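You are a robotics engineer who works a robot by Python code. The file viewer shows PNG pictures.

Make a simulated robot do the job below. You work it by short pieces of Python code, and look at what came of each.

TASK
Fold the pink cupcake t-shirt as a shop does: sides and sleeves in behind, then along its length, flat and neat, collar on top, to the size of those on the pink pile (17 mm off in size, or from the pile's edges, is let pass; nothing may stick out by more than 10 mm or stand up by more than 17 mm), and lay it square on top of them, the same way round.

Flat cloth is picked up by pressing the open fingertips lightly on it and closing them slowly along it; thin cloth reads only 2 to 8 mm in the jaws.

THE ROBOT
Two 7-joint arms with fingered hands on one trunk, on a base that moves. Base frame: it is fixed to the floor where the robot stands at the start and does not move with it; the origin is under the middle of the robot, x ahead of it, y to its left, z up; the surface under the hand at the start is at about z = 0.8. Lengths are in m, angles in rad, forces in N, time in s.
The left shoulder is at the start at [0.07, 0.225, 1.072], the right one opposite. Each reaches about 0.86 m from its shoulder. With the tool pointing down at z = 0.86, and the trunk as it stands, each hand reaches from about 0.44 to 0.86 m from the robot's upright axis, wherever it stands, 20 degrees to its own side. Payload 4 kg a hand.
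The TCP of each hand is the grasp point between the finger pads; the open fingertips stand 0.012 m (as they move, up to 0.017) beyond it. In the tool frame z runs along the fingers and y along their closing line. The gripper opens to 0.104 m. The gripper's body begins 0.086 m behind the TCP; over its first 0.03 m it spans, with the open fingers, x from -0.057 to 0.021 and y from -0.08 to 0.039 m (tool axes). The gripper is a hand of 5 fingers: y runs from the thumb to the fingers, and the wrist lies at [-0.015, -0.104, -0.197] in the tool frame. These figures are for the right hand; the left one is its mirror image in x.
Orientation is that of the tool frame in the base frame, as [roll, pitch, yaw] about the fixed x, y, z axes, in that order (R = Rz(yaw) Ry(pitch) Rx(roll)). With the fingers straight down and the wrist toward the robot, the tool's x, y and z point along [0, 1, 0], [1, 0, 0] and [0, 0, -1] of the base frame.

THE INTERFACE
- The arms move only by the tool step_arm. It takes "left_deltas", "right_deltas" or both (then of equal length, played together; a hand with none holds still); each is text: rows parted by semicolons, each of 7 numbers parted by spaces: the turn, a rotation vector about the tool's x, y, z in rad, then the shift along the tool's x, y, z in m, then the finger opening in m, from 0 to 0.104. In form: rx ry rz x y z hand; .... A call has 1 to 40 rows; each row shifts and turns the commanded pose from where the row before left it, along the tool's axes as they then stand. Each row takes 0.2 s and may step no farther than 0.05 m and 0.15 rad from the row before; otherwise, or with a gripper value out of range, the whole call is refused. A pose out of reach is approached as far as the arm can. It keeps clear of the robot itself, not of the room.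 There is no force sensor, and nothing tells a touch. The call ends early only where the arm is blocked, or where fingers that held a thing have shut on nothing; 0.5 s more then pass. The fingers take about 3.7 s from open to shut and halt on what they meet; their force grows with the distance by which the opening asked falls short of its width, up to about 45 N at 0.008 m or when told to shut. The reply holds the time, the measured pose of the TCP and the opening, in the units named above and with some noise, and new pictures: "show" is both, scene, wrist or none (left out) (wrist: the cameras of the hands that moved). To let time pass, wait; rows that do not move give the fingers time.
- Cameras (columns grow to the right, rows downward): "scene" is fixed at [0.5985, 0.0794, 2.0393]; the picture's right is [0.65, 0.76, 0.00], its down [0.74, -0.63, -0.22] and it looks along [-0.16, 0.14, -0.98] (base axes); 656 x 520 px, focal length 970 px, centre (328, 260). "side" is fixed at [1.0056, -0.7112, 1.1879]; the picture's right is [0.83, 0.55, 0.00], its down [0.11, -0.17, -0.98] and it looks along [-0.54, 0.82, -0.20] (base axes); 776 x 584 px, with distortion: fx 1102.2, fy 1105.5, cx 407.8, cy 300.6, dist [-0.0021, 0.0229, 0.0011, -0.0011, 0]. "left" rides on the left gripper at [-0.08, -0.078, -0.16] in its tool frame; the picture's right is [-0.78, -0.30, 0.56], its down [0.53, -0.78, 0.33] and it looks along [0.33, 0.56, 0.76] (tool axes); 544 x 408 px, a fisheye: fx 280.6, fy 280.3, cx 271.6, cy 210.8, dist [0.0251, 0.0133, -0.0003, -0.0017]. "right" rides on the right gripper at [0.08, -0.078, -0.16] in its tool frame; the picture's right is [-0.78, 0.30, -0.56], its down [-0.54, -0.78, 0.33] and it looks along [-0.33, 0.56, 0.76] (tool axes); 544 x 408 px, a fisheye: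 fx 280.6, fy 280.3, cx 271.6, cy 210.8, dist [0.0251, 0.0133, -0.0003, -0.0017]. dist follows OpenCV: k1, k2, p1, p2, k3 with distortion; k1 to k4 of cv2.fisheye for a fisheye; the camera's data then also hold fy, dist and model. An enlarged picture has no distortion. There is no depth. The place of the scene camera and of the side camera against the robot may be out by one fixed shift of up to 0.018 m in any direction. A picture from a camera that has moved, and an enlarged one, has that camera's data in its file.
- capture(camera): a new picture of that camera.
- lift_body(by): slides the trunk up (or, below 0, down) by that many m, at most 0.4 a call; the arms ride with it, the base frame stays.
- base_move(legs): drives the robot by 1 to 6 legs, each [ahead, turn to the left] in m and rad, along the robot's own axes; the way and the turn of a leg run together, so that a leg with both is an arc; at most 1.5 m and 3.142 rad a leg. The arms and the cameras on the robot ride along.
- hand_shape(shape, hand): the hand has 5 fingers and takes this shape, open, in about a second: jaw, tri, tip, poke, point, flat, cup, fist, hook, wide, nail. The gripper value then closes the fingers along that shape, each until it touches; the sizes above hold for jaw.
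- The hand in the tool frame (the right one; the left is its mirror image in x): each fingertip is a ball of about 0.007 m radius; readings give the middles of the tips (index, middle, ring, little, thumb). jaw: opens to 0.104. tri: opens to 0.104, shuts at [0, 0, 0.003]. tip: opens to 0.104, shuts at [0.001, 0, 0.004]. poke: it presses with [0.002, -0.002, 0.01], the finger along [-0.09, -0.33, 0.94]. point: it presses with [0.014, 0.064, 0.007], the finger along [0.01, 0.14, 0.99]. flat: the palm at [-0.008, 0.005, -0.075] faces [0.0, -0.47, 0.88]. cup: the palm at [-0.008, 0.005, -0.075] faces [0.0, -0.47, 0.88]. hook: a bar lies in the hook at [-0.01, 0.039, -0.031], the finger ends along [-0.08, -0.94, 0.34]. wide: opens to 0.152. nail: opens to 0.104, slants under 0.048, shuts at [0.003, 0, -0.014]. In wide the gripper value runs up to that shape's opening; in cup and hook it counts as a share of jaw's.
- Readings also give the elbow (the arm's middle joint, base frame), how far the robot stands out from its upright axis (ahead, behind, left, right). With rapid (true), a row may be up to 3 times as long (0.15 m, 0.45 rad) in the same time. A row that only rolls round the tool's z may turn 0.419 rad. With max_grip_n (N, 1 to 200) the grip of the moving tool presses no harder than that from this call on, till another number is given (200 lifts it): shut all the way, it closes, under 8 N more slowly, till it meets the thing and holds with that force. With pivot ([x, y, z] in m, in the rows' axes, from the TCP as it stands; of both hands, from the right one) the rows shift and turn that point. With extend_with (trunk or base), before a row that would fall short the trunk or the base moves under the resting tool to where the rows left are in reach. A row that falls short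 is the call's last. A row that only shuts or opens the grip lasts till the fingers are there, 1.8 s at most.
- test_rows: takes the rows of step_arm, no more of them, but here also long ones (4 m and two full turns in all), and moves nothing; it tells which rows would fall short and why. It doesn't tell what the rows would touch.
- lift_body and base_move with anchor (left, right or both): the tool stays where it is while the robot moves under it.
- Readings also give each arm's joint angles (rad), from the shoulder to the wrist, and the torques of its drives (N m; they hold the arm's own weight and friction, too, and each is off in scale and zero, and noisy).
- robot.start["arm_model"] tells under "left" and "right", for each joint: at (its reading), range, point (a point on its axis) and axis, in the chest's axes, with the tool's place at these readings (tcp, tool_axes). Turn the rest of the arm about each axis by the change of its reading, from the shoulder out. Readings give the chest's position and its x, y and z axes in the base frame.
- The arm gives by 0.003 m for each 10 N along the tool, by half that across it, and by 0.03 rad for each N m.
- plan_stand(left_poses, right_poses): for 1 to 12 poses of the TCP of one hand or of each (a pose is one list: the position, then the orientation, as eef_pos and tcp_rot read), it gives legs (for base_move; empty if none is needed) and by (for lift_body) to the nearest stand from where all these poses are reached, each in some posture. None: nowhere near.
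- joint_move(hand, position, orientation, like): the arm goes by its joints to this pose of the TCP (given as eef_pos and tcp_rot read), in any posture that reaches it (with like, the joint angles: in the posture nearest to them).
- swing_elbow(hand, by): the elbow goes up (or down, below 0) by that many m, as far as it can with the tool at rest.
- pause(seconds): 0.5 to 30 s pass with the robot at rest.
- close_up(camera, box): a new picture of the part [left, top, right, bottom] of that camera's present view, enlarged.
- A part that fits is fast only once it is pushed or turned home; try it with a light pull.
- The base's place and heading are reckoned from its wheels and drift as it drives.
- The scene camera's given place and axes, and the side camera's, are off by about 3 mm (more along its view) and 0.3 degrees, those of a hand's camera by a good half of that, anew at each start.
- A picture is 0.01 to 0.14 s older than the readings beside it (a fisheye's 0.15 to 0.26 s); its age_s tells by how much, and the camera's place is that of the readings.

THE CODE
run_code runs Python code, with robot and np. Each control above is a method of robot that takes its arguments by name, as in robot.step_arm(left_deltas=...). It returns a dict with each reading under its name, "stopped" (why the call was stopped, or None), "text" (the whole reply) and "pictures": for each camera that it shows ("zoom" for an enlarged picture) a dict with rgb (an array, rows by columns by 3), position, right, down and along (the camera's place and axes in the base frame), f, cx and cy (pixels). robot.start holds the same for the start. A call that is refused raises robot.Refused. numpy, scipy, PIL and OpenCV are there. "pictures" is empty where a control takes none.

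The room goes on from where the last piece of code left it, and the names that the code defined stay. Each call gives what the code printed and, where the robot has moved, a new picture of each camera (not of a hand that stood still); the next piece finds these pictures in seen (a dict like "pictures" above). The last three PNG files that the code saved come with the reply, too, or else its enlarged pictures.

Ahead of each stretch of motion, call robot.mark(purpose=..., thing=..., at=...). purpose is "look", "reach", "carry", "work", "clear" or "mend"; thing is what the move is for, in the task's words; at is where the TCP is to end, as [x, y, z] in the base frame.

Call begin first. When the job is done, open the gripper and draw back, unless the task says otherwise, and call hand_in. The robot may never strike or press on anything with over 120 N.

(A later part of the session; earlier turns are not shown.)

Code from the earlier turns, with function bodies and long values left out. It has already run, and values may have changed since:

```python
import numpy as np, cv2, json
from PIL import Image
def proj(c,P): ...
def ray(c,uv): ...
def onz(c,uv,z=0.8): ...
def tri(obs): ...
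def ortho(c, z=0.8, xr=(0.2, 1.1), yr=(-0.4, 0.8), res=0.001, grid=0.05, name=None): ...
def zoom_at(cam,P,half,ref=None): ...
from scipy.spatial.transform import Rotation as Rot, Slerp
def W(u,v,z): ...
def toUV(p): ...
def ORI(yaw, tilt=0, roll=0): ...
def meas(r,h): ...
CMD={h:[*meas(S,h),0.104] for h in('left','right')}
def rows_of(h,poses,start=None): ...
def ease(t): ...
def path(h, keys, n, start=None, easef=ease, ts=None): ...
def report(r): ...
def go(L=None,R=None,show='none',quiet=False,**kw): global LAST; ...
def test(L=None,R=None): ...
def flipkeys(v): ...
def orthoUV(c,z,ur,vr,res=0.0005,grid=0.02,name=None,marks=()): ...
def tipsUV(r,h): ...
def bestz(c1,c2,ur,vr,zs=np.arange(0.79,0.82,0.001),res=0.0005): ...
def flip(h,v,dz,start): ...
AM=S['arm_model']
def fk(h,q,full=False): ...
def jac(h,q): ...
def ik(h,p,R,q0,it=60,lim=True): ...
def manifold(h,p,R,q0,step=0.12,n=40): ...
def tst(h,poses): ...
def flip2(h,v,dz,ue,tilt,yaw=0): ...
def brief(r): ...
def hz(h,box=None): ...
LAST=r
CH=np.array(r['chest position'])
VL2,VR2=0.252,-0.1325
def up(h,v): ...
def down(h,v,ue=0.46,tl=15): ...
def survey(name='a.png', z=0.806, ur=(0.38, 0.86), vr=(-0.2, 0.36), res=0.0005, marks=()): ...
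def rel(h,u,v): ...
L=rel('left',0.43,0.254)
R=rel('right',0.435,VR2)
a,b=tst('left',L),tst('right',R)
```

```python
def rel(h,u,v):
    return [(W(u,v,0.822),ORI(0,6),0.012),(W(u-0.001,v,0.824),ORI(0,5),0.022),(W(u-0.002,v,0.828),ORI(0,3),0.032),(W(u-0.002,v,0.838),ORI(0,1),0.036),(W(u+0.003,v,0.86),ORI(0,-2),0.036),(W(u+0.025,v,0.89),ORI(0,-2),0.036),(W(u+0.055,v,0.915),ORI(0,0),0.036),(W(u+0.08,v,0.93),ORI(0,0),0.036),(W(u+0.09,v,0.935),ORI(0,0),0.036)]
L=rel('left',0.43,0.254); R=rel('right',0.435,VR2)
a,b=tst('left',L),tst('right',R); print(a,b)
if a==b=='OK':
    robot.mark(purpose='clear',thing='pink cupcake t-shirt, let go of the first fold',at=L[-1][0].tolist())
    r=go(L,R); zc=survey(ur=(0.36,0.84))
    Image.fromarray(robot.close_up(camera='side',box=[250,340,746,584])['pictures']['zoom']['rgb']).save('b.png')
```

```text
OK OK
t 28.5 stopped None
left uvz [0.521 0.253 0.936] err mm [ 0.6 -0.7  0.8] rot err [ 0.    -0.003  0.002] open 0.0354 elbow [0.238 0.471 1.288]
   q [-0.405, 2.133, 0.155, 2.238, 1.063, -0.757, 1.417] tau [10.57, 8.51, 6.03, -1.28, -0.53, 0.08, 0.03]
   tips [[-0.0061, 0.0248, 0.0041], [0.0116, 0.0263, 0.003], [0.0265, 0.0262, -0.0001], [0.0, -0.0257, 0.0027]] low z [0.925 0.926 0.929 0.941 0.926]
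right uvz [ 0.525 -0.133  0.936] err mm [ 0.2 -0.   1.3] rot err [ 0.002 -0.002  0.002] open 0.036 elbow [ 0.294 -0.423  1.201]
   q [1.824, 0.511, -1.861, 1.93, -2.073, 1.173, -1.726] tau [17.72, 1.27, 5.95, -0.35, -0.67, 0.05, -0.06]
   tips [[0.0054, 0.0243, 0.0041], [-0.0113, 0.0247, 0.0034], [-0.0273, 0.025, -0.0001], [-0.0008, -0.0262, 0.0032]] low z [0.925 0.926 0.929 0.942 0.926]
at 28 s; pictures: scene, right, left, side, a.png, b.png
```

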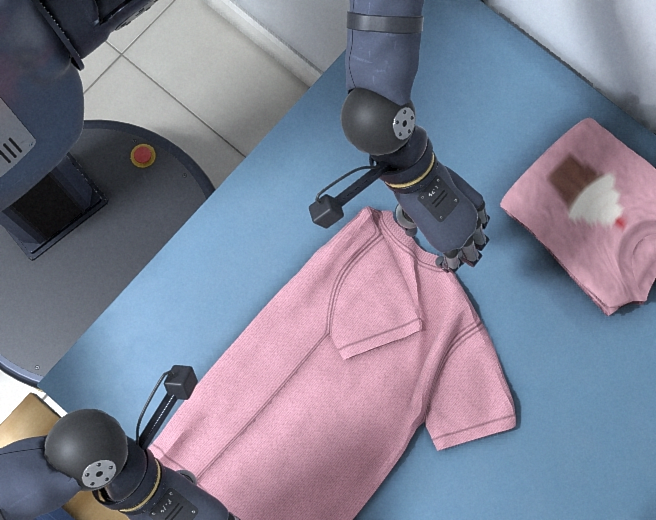

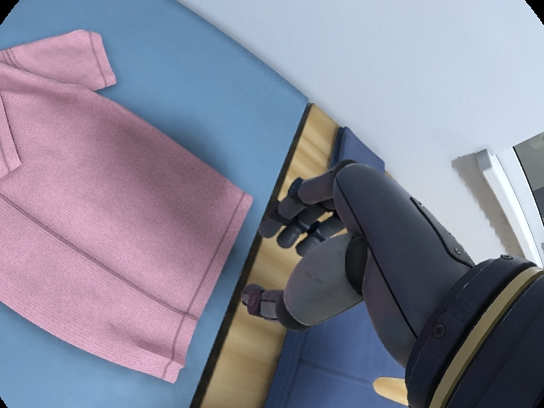

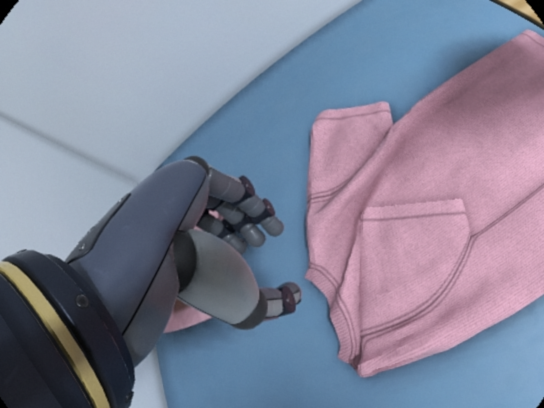

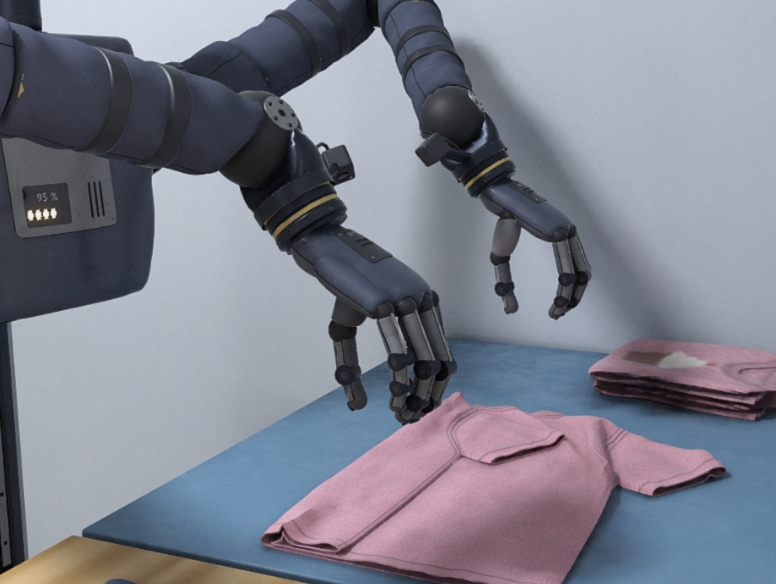

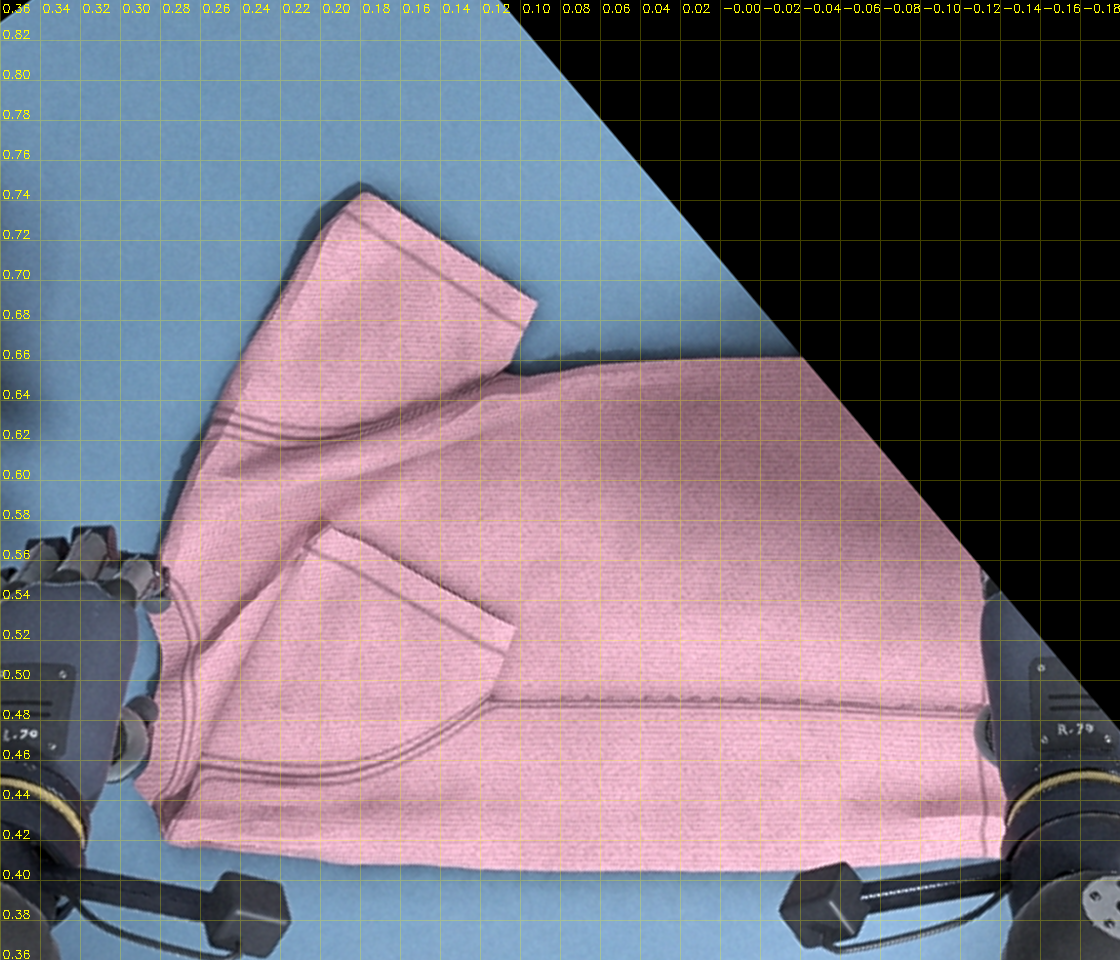

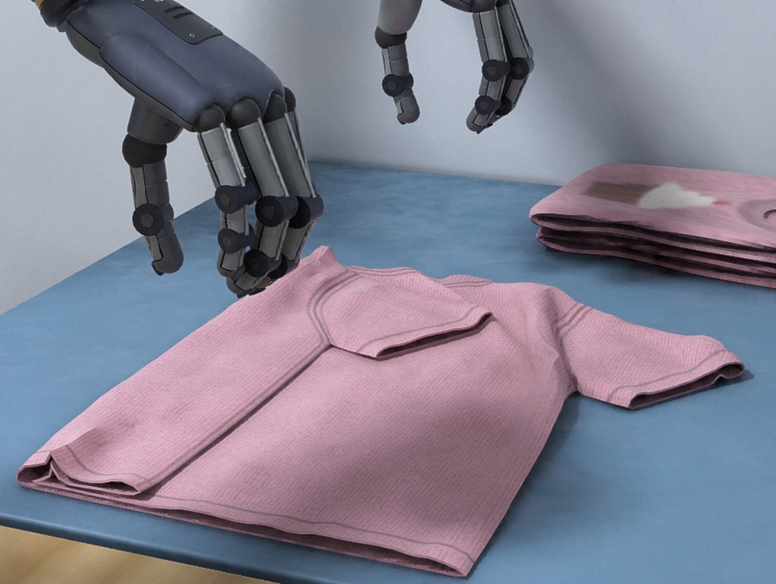

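```python
P4=dict(seen)
z1=robot.close_up(camera='side',box=[420,360,640,500])['pictures']['zoom']
z2=robot.close_up(camera='left',box=[280,170,490,390])['pictures']['zoom']
Image.fromarray(z1['rgb']).save('b.png'); Image.fromarray(z2['rgb']).resize((1000,1000),Image.LANCZOS).save('c.png')
orthoUV(P4['right'],0.806,(0.38,0.78),(-0.2,0.24),0.0005,name='a.png')
```

```text
at 28 s; pictures: b.png, c.png, a.png
```

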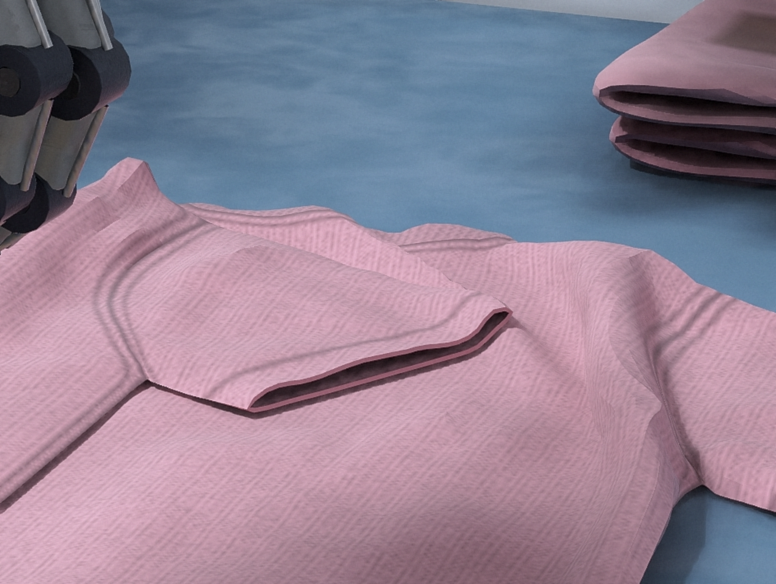

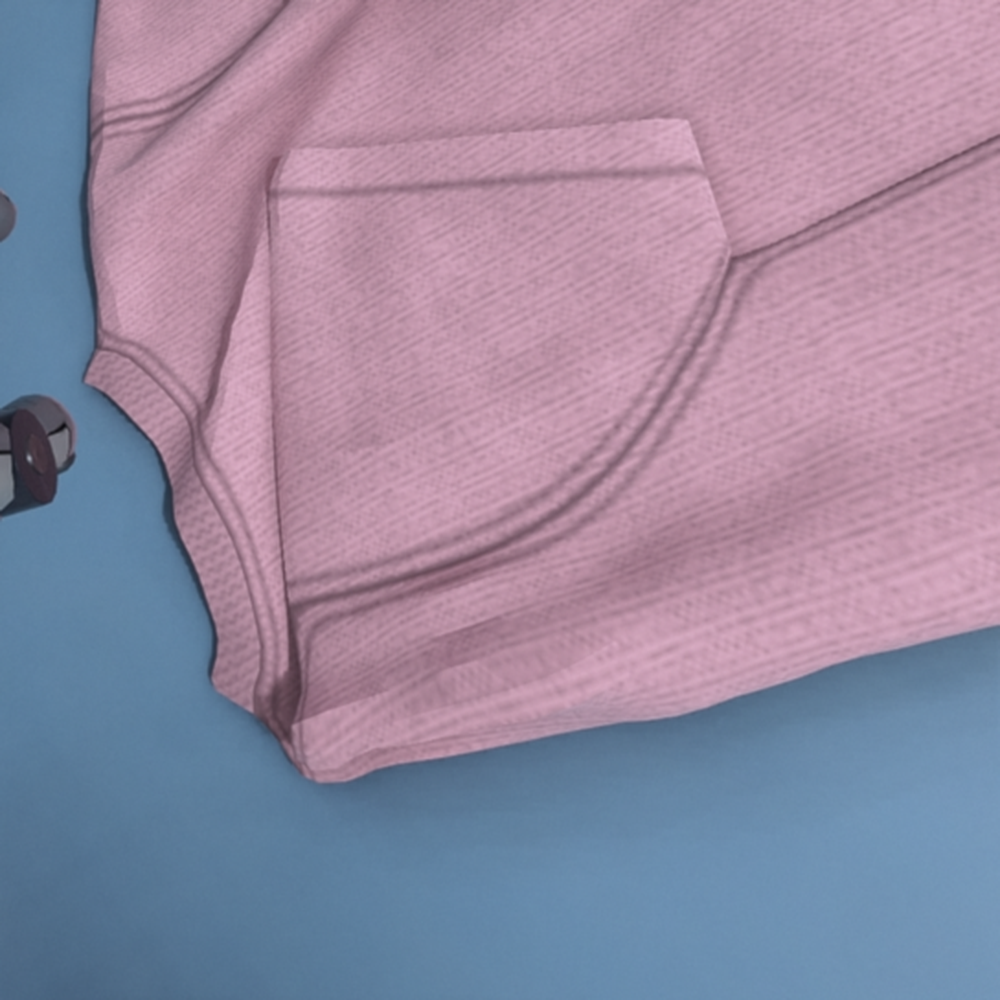

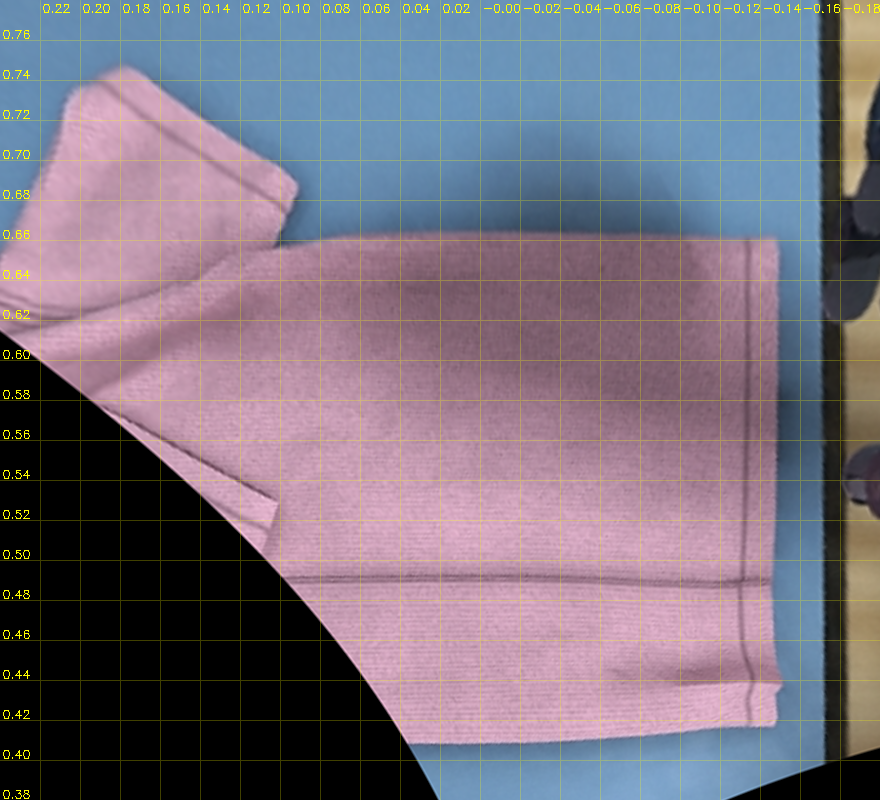

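```python
def branches(h,p,R,n=150,seed=0):
    rg=np.array(AM[h]['range']); rs=np.random.RandomState(seed); out=[]
    for _ in range(n):
        q,e=ik(h,p-CH,R,rs.uniform(rg[:,0],rg[:,1]),it=80)
        if e<1e-4:
            m=np.minimum(q-rg[:,0],rg[:,1]-q); out.append((m.min(),q))
    out.sort(key=lambda x:-x[0]); keep=[]
    for m,q in out:
        if all(np.abs(q-k[1]).max()>0.6 for k in keep): keep.append((m,q))
    return keep
def showpath(h,q0,q1,n=10):
    for t in np.linspace(0,1,n+1):
        q=np.array(q0)+(np.array(q1)-np.array(q0))*t; p,R,pts,_=fk(h,q,True)
        print('  tcp',toUV(p+CH),'wrist',toUV(pts[5]+CH),'elbow',toUV(pts[3]+CH),'tool z',toUV(R[:,2]).round(2))
pL=W(0.706,0.19,0.92); pR=W(0.637,-0.11,0.90)
for h,p in(('left',pL),('right',pR)):
    print(h,'now',LAST[h+'_joint angles'])
    for m,q in branches(h,p,ORI(0))[:10]: print(round(m,2),q,toUV(jac(h,q)[3][3]+CH))
```

```text
left now [-0.405, 2.133, 0.155, 2.238, 1.063, -0.757, 1.417]
0.9 [ 1.549  0.872 -1.584  1.499  1.061 -1.105  0.917] [0.369 0.411 1.127]
0.66 [ 1.151  0.79  -0.968  1.499  0.82  -1.345  0.732] [0.366 0.394 1.043]
0.65 [ 1.767  0.846 -1.915  1.499 -1.964  0.967 -2.147] [0.37  0.405 1.171]
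0.62 [ 1.258  0.831 -1.141  1.499 -2.246  1.278 -2.349] [0.367 0.403 1.068]
0.39 [ 0.838  0.421 -0.263  1.499  0.359 -1.613  0.336] [0.362 0.301 0.944]
0.31 [ 0.856 -0.088  0.334  1.499 -0.245 -1.644 -0.205] [0.36  0.146 0.931]
0.31 [ 1.975  0.765 -2.255  1.498  1.311 -0.8    1.067] [0.372 0.387 1.219]
0.28 [ 0.917  0.591 -0.511  1.499 -2.584  1.527 -2.631] [0.364 0.347 0.976]
0.15 [ 0.928 -0.24   0.537  1.499  2.707  1.585  2.769] [0.36  0.1   0.953]
0.07 [ 2.102 -0.311  2.494  1.499 -1.55  -0.52  -1.102] [0.37  0.077 1.28 ]
right now [1.824, 0.511, -1.861, 1.93, -2.073, 1.173, -1.726]
0.71 [ 1.495  0.308 -1.568  1.417  0.947 -1.186  1.067] [ 0.335 -0.365  1.108]
0.7 [ 1.534  0.307 -1.625  1.417 -2.16   1.154 -2.051] [ 0.336 -0.365  1.119]
0.51 [ 1.071  0.165 -0.915  1.417  0.501 -1.496  0.712] [ 0.317 -0.319  0.986]
0.24 [ 1.083  0.174 -0.936  1.417 -2.624  1.488 -2.416] [ 0.318 -0.322  0.989]
0.23 [ 1.987  0.11  -2.338  1.417 -1.714  0.67  -1.819] [ 0.333 -0.305  1.253]
0.14 [ 2.033  0.063 -2.423  1.417  1.494 -0.601  1.336] [ 0.33  -0.29   1.266]
0.09 [ 0.772 -0.314 -0.212  1.416 -0.181 -1.594  0.122] [ 0.279 -0.166  0.922]
at 28 s; pictures: none, as the robot has not moved
```

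```python
def chain(h,segs):
    out=[]; st=None
    for keys,n in segs:
        out+=path(h,keys,n,start=st); st=out[-1]
    return out
Rp=chain('right',[([(W(0.637,-0.11,0.812),ORI(0),0.03)],4),([(W(0.60,-0.11,0.87),ORI(0,8),0),(W(0.545,-0.11,0.83),ORI(0,15),0)],4),([(W(0.5,-0.12,0.9),ORI(40),0.03),(W(0.44,-0.12,0.815),ORI(90),0.03)],16),([(W(0.44,0.05,1.0),ORI(90),0),(W(0.44,0.26,0.84),ORI(90,-15),0)],14)])
print(tst('right',Rp))
qL=np.array([1.549,0.872,-1.584,1.499,1.061,-1.105,0.917])
showpath('left',LAST['left_joint angles'],qL)
print(robot.test_rows(left_deltas=rows_of('left',path('left',[(W(0.706,0.19,0.812),ORI(0),0.03)],8)))['text'])
```

```text
row 18, 19, 20, 21, 22, 23, 24, 25, 26, 27, 28, 29, 30, 31, 32, 33, 34, 35, 36, 37, 38 (row 18: joint 7 at its end (1 is at the sh
  tcp [0.521 0.253 0.936] wrist [0.416 0.269 1.134] elbow [0.238 0.47  1.289] tool z [ 0. -0. -1.]
  tcp [0.54  0.316 0.948] wrist [0.424 0.32  1.139] elbow [0.202 0.498 1.264] tool z [ 0.06 -0.03 -1.  ]
  tcp [0.549 0.363 0.945] wrist [0.428 0.362 1.133] elbow [0.178 0.519 1.229] tool z [ 0.09 -0.08 -0.99]
  tcp [0.556 0.389 0.928] wrist [0.435 0.391 1.116] elbow [0.167 0.531 1.188] tool z [ 0.09 -0.14 -0.99]
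  tcp [0.566 0.392 0.904] wrist [0.448 0.403 1.094] elbow [0.172 0.534 1.147] tool z [ 0.08 -0.2  -0.98]
  tcp [0.582 0.376 0.881] wrist [0.469 0.398 1.072] elbow [0.191 0.53  1.111] tool z [ 0.06 -0.25 -0.97]
  tcp [0.604 0.343 0.864] wrist [0.496 0.376 1.057] elbow [0.221 0.517 1.084] tool z [ 0.02 -0.28 -0.96]
  tcp [0.628 0.301 0.858] wrist [0.527 0.342 1.054] elbow [0.259 0.497 1.072] tool z [-0.02 -0.28 -0.96]
  tcp [0.654 0.258 0.865] wrist [0.557 0.299 1.063] elbow [0.3   0.472 1.075] tool z [-0.04 -0.23 -0.97]
  tcp [0.68  0.219 0.886] wrist [0.582 0.251 1.084] elbow [0.338 0.443 1.094] tool z [-0.04 -0.14 -0.99]
  tcp [0.706 0.19  0.92 ] wrist [0.602 0.205 1.118] elbow [0.369 0.411 1.127] tool z [ 0. -0. -1.]
left hand would fall short: row 7, 8 (row 7: joint 1, 2 at its end (1 is at the shoulder); short by 0.009 m and 0.0 rad; another posture of the arm reaches the last pose; with extend_with the robot looks for a place from which the rows are in reach)
left fingertips at the last pose, as now bent (base frame): [[0.692, 0.299, 0.809], [0.69, 0.316, 0.809], [0.687, 0.332, 0.813], [0.687, 0.347, 0.825], [0.641, 0.297, 0.81]]
at 28 s; pictures: scene, side
```

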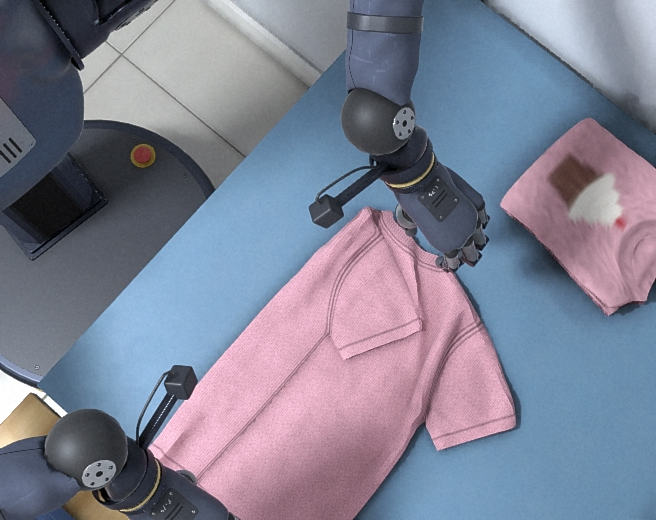

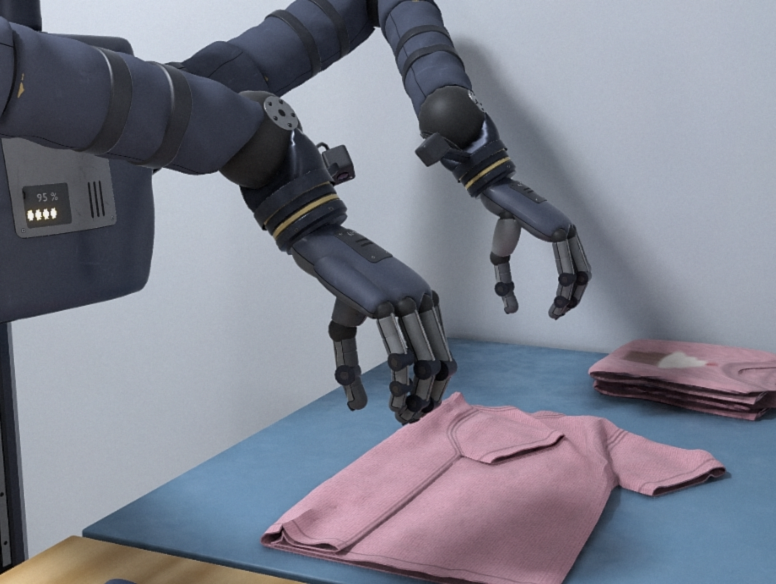

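```python
pL=W(0.705,0.188,0.945)
qL,e=ik('left',pL-CH,ORI(0),[1.65,0.87,-1.72,1.5,1.1,-1.05,0.95]); print(qL,e); showpath('left',LAST['left_joint angles'],qL,6)
def eul(R): return Rot.from_matrix(R).as_euler('xyz').tolist()
robot.mark(purpose='reach',thing='pink cupcake t-shirt, cuff of the far sleeve',at=pL.tolist())
r=robot.joint_move(hand='left',position=pL.tolist(),orientation=eul(ORI(0)),like=qL.tolist()); LAST=r
CMD['left']=[pL,ORI(0),0.036]; report(r)
```

```text
[ 1.682  0.867 -1.707  1.504  1.143 -1.094  0.929] 1.5232328095787028e-06
  tcp [0.521 0.253 0.936] wrist [0.416 0.269 1.134] elbow [0.238 0.47  1.289] tool z [ 0. -0. -1.]
  tcp [0.545 0.35  0.948] wrist [0.425 0.352 1.137] elbow [0.182 0.513 1.242] tool z [ 0.08 -0.07 -0.99]
  tcp [0.556 0.389 0.92 ] wrist [0.437 0.398 1.109] elbow [0.165 0.533 1.173] tool z [ 0.09 -0.19 -0.98]
  tcp [0.581 0.365 0.882] wrist [0.47  0.395 1.074] elbow [0.192 0.529 1.111] tool z [ 0.05 -0.29 -0.95]
  tcp [0.62  0.3   0.867] wrist [0.519 0.348 1.061] elbow [0.251 0.503 1.08 ] tool z [-0.02 -0.32 -0.95]
  tcp [0.662 0.231 0.886] wrist [0.568 0.276 1.084] elbow [0.319 0.461 1.095] tool z [-0.06 -0.22 -0.97]
  tcp [0.705 0.188 0.945] wrist [0.601 0.203 1.142] elbow [0.369 0.41  1.155] tool z [ 0.  0. -1.]
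t 32.9 stopped None
left uvz [0.706 0.188 0.945] err mm [ 0.7 -0.1 -0.3] rot err [ 0.004  0.003 -0.002] open 0.0354 elbow [0.37  0.409 1.145]
   q [1.634, 0.866, -1.632, 1.497, 1.119, -1.129, 0.909] tau [17.24, -1.04, 8.54, 0.43, -0.51, 0.66, 0.02]
   tips [[-0.0061, 0.0248, 0.0041], [0.0116, 0.0263, 0.003], [0.0265, 0.0262, -0.0001], [0.0, -0.0257, 0.0027]] low z [0.933 0.935 0.938 0.95  0.935]
right uvz [ 0.525 -0.133  0.936] err mm [ 0.2 -0.1  0.8] rot err [ 0.002 -0.002  0.002] open 0.036 elbow [ 0.295 -0.422  1.204]
   q [1.838, 0.508, -1.876, 1.93, -2.068, 1.162, -1.717] tau [17.64, 1.52, 5.97, -0.2, -0.71, -0.02, -0.11]
   tips [[0.0054, 0.0243, 0.0041], [-0.0113, 0.0247, 0.0034], [-0.0273, 0.025, -0.0001], [-0.0008, -0.0262, 0.0032]] low z [0.925 0.925 0.929 0.941 0.926]
at 33 s; pictures: scene, left, side
```

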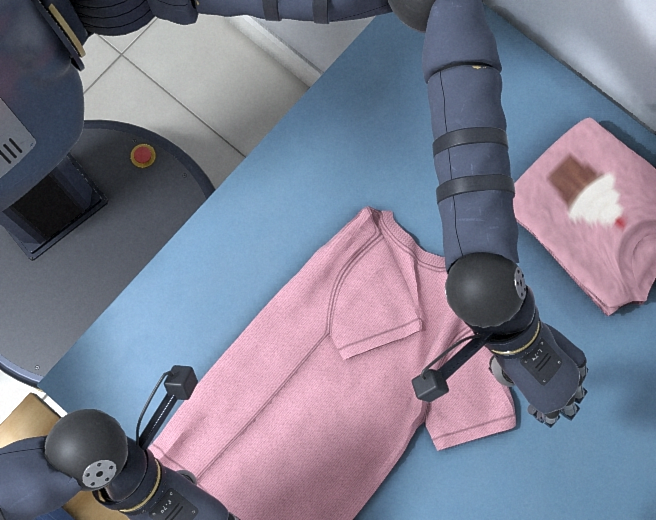

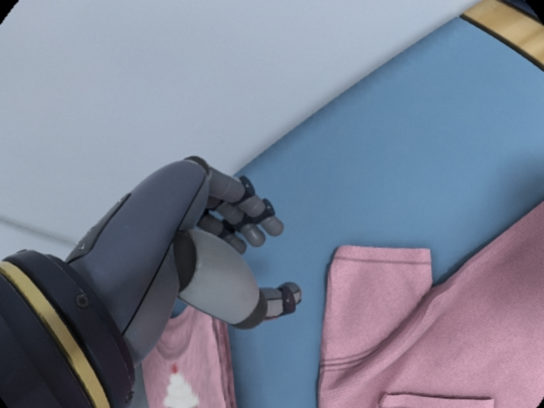

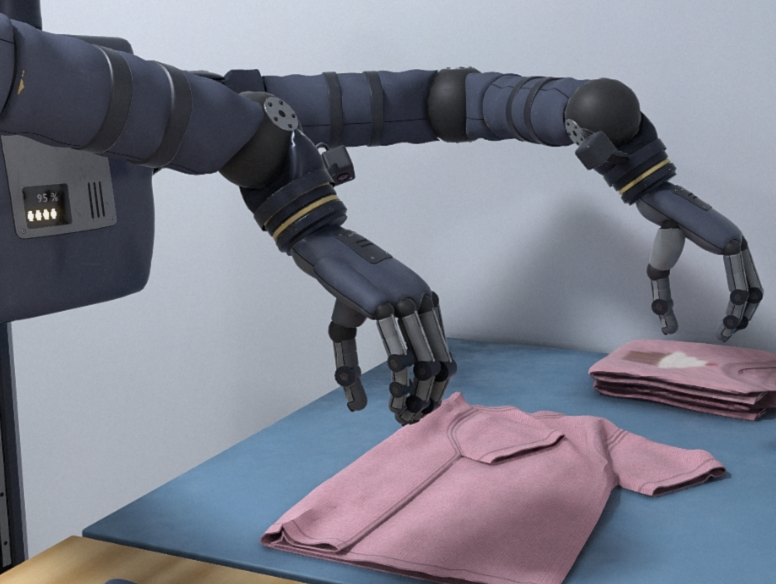

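```python
gL=(0.711,0.188); gR=(0.634,-0.108)
L=path('left',[(W(*gL,0.86),ORI(0,1.2),0.036),(W(*gL,0.818),ORI(0,1.2),0.036)],9)+[(W(*gL,0.8125),ORI(0,1.2),0.036)]
R=path('right',[(W(gR[0]-0.005,gR[1],0.86),ORI(0,1.2),0.036),(W(*gR,0.818),ORI(0,1.2),0.036)],9)+[(W(*gR,0.812),ORI(0,1.2),0.036)]
test(L,R)
robot.mark(purpose='reach',thing='pink cupcake t-shirt, far cuff and far hem corner',at=L[-1][0].tolist())
r=go(L,R,quiet=True); brief(r)
Image.fromarray(np.hstack([hz('left')['rgb'],hz('right')['rgb']])).save('a.png')
```

```text
left max step 0.0211 max turn 0.005
right max step 0.0293 max turn 0.005
every row is in reach
left fingertips at the last pose, as now bent (base frame): [[0.697, 0.299, 0.809], [0.695, 0.316, 0.809], [0.693, 0.331, 0.813], [0.692, 0.346, 0.825], [0.646, 0.296, 0.809]]
right fingertips at the last pose, as now bent (base frame): [[0.667, 0.006, 0.81], [0.67, -0.011, 0.81], [0.672, -0.027, 0.814], [0.677, -0.042, 0.826], [0.618, -0.008, 0.809]]
l cmd z 0.8125 err [ 0.3 -0.3  2. ] rot [-2.  0. -4.] op 0.0357 tipz [ 4.1  3.  -0.1  2.7] tau [16.56  0.34  6.6   0.84 -0.22  0.23 -0.07]
r cmd z 0.8120 err [0.  0.3 1.8] rot [3. 2. 0.] op 0.0363 tipz [ 4.1  3.4 -0.1  3.2] tau [19.77  0.09  4.82  0.06 -0.33  0.04 -0.16]
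at 35 s; pictures: scene, right, left, side, a.png
```

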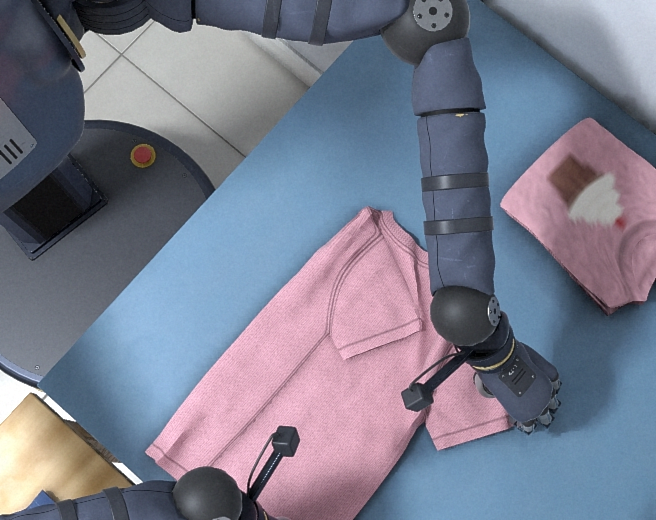

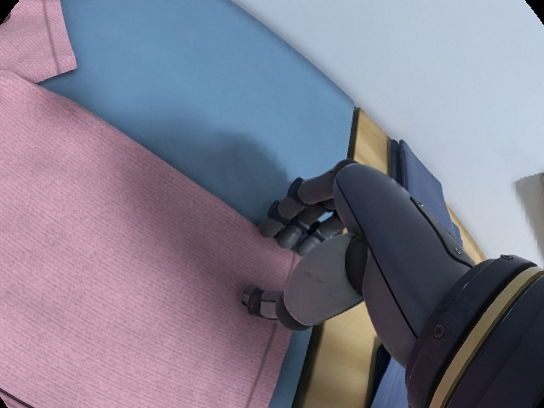

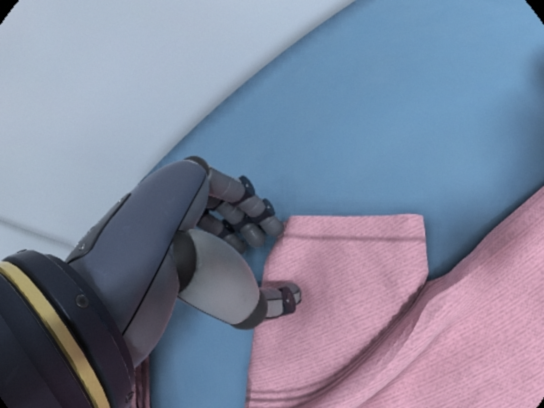

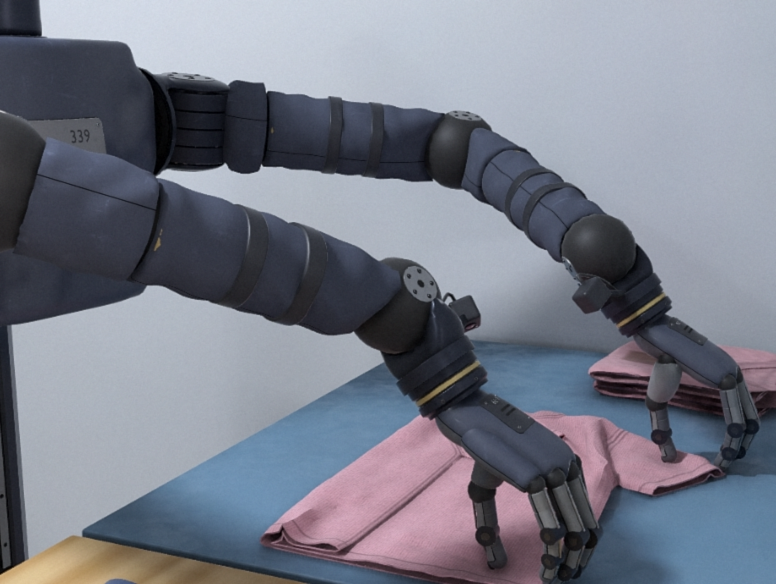

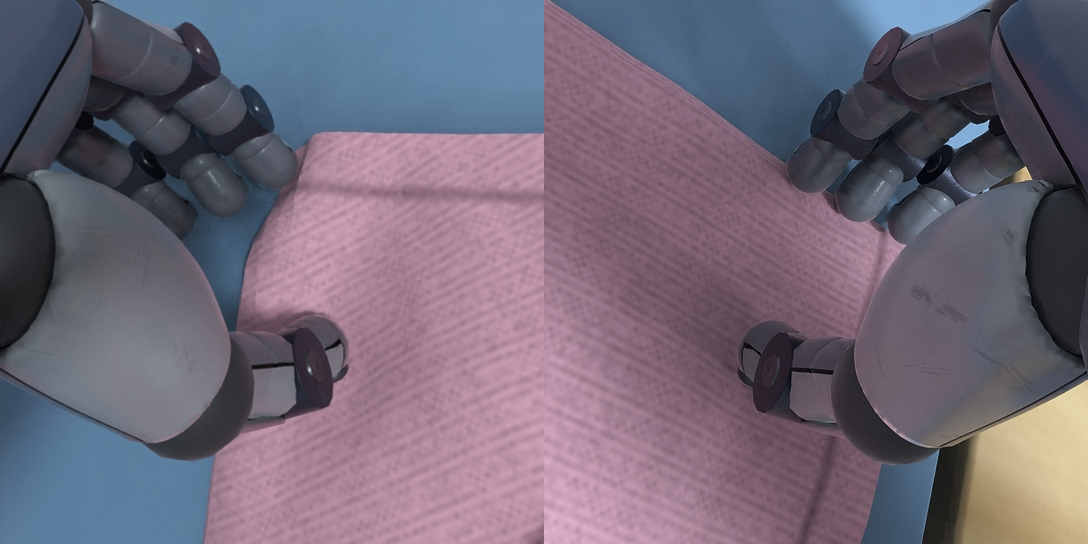

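```python
ops=[0.032,0.028,0.024,0.020,0.016,0.012,0.008,0.004,0.0,0.0]
r=go([(W(*gL,0.8125),ORI(0,1.2),g) for g in ops],[(W(*gR,0.812),ORI(0,1.2),g) for g in ops],quiet=True); brief(r); print(r['stopped'])
Image.fromarray(np.hstack([hz('left')['rgb'],hz('right')['rgb']])).save('a.png')
# clearer grid labels: centred on their lines
def ortho(c,z=0.8,xr=(0.2,1.1),yr=(-0.4,0.8),res=0.001,grid=0.05,name=None):
    xs=np.arange(xr[1],xr[0],-res); ys=np.arange(yr[1],yr[0],-res)
    X,Y=np.meshgrid(xs,ys,indexing='ij'); P=np.stack([X,Y,np.full_like(X,z)],-1)
    uv=proj(c,P).astype(np.float32)
    im=cv2.remap(c['rgb'],uv[...,0],uv[...,1],cv2.INTER_CUBIC); im[((P-c['position'])@c['along'])<0.02]=0
    im=np.ascontiguousarray(im)
    if grid:
        ov=im.copy(); gx=np.arange(np.ceil(xr[0]/grid)*grid,xr[1],grid); gy=np.arange(np.ceil(yr[0]/grid)*grid,yr[1],grid)
        for x in gx: r_=int(round((xr[1]-x)/res)); cv2.line(ov,(0,r_),(im.shape[1],r_),(255,255,0),1)
        for y in gy: q=int(round((yr[1]-y)/res)); cv2.line(ov,(q,0),(q,im.shape[0]),(255,255,0),1)
        im=cv2.addWeighted(im,0.78,ov,0.22,0)
        for x in gx: r_=int(round((xr[1]-x)/res)); cv2.putText(im,f'{x*100:.0f}',(2,r_+4),0,0.4,(255,255,0),1)
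        for y in gy: q=int(round((yr[1]-y)/res)); s=f'{y*100:.0f}'; cv2.putText(im,s,(q-4*len(s),12),0,0.4,(255,255,0),1)
    if name: Image.fromarray(im).save(name)
    return im
zc=survey('b.png',ur=(0.36,0.84))
```

```text
l cmd z 0.8125 err [0.2 0.  0.5] rot [-2.  0. -4.] op 0.009 tipz [3.3 2.  0.5 0.3] tau [16.89  1.07  7.31  0.77 -0.31  0.38 -0.02]
r cmd z 0.8120 err [-0.1  0.5  1.3] rot [ 3. -0.  0.] op 0.0096 tipz [ 2.9  3.  -0.2 -0.3] tau [21.04  1.64  4.75 -0.29 -0.55  0.03 -0.08]
None
at 40 s; pictures: scene, right, left, side, a.png, b.png
```

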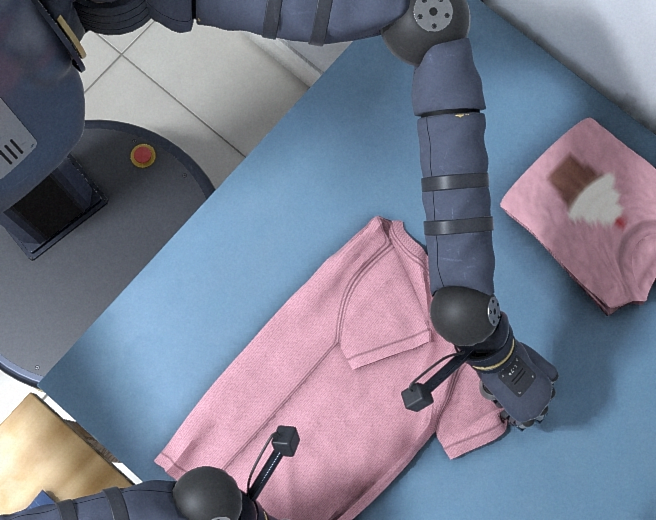

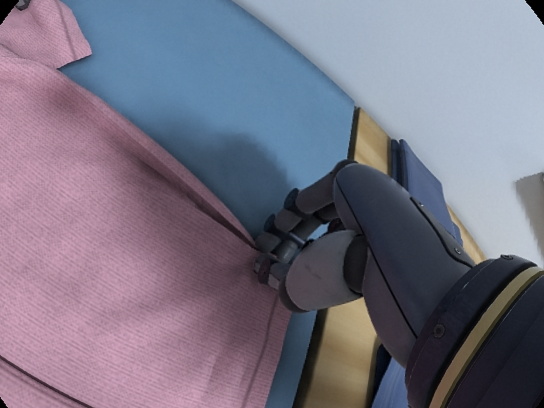

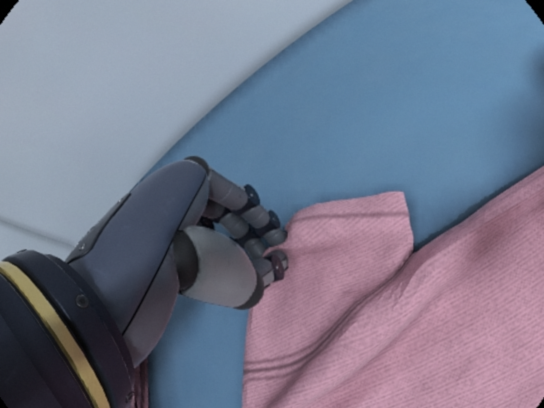

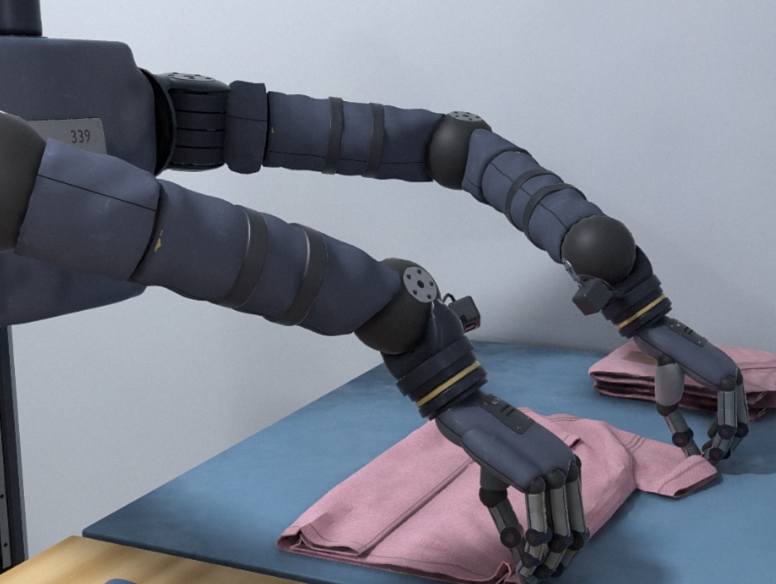

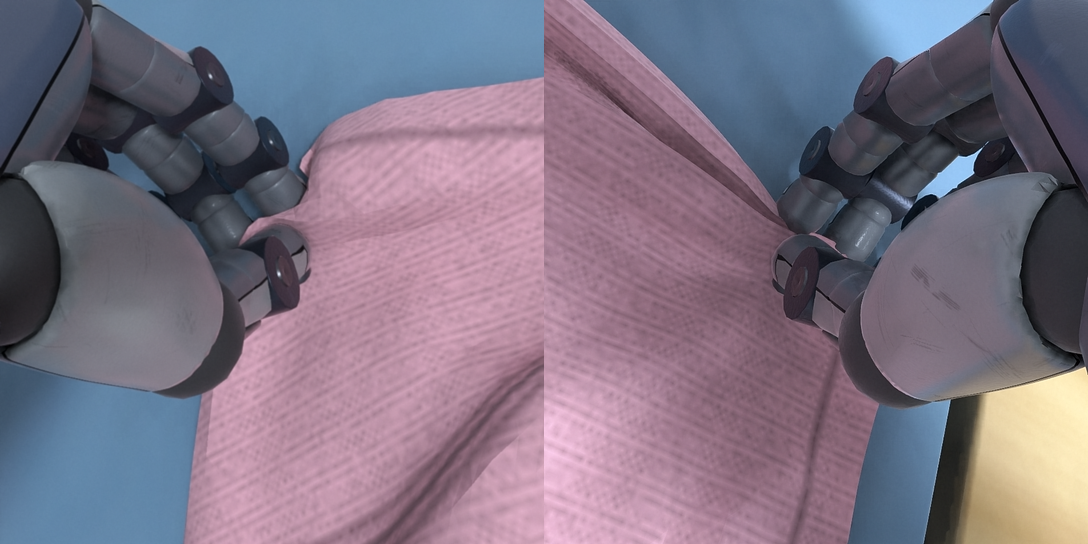

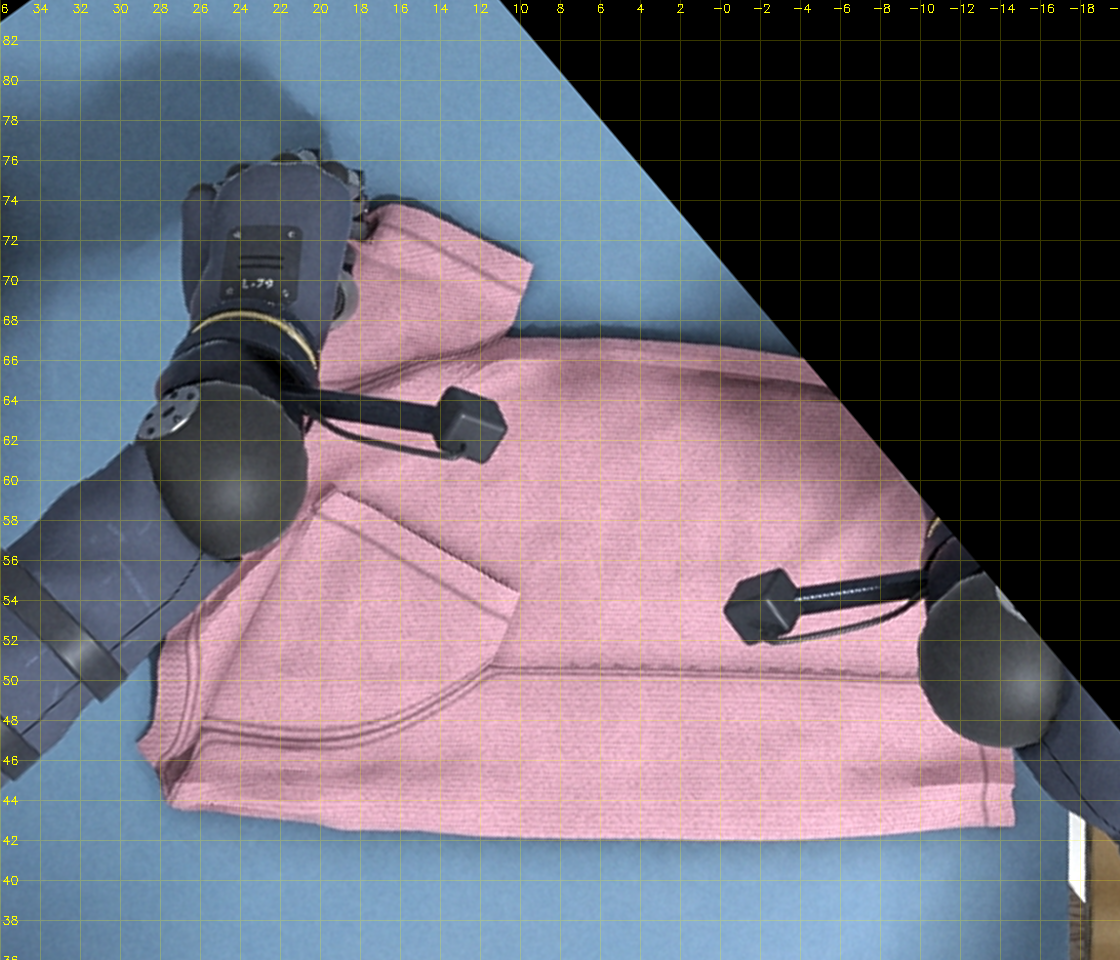

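```python
def arc(u0,u1,v0,v1,z0,z1,H,n,tilt1,yaw=0,tilt0=1.2):
    out=[]
    for i in range(1,n+1):
        s=0.4*i/n+0.6*ease(i/n); a=np.pi*s; k=(1-np.cos(a))/2
        out.append((W(u0+(u1-u0)*k,v0+(v1-v0)*k,z0+(z1-z0)*s+H*np.sin(a)),ORI(yaw,tilt0+(tilt1-tilt0)*s),0.0))
    return out
L=arc(gL[0],0.492,gL[1],gL[1],0.8125,0.845,0.10,20,18); R=arc(gR[0],0.571,gR[1],gR[1]-0.002,0.812,0.834,0.036,20,18)
a,b=tst('left',L),tst('right',R); print(a,b)
if a==b=='OK':
    robot.mark(purpose='work',thing='pink cupcake t-shirt, fold the second side and sleeve in',at=L[-1][0].tolist())
    r=go(L,R); zc=survey(ur=(0.38,0.70))
    Image.fromarray(robot.close_up(camera='side',box=[250,340,746,584])['pictures']['zoom']['rgb']).save('b.png')
```

```text
OK OK
t 44.2 stopped None
left uvz [0.492 0.188 0.845] err mm [0.4 0.2 0.1] rot err [0.002 0.003 0.   ] open 0.0087 elbow [0.271 0.495 1.087]
   q [1.283, 1.246, -1.813, 2.436, 0.113, -1.311, 1.696] tau [9.05, 1.74, 5.94, 3.35, -0.91, -0.19, -0.04]
   tips [[-0.007, 0.0114, 0.0033], [0.0116, 0.01, 0.0032], [0.0271, 0.0073, 0.0001], [-0.0011, -0.0016, 0.0003]] low z [0.838 0.838 0.84  0.853 0.837]
right uvz [ 0.571 -0.11   0.835] err mm [ 0.4 -0.2  0.6] rot err [ 0.006 -0.003  0.001] open 0.0036 elbow [ 0.32  -0.396  1.111]
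   q [1.546, 0.408, -1.974, 1.852, -2.761, 1.15, -1.379] tau [18.98, 1.63, 5.48, 1.24, -0.67, 0.36, -0.18]
   tips [[0.0053, 0.0116, 0.0038], [-0.012, 0.0083, 0.0024], [-0.0275, 0.0036, 0.0004], [0.0005, -0.0014, -0.0002]] low z [0.828 0.828 0.828 0.84  0.827]
at 44 s; pictures: scene, right, left, side, a.png, b.png
```

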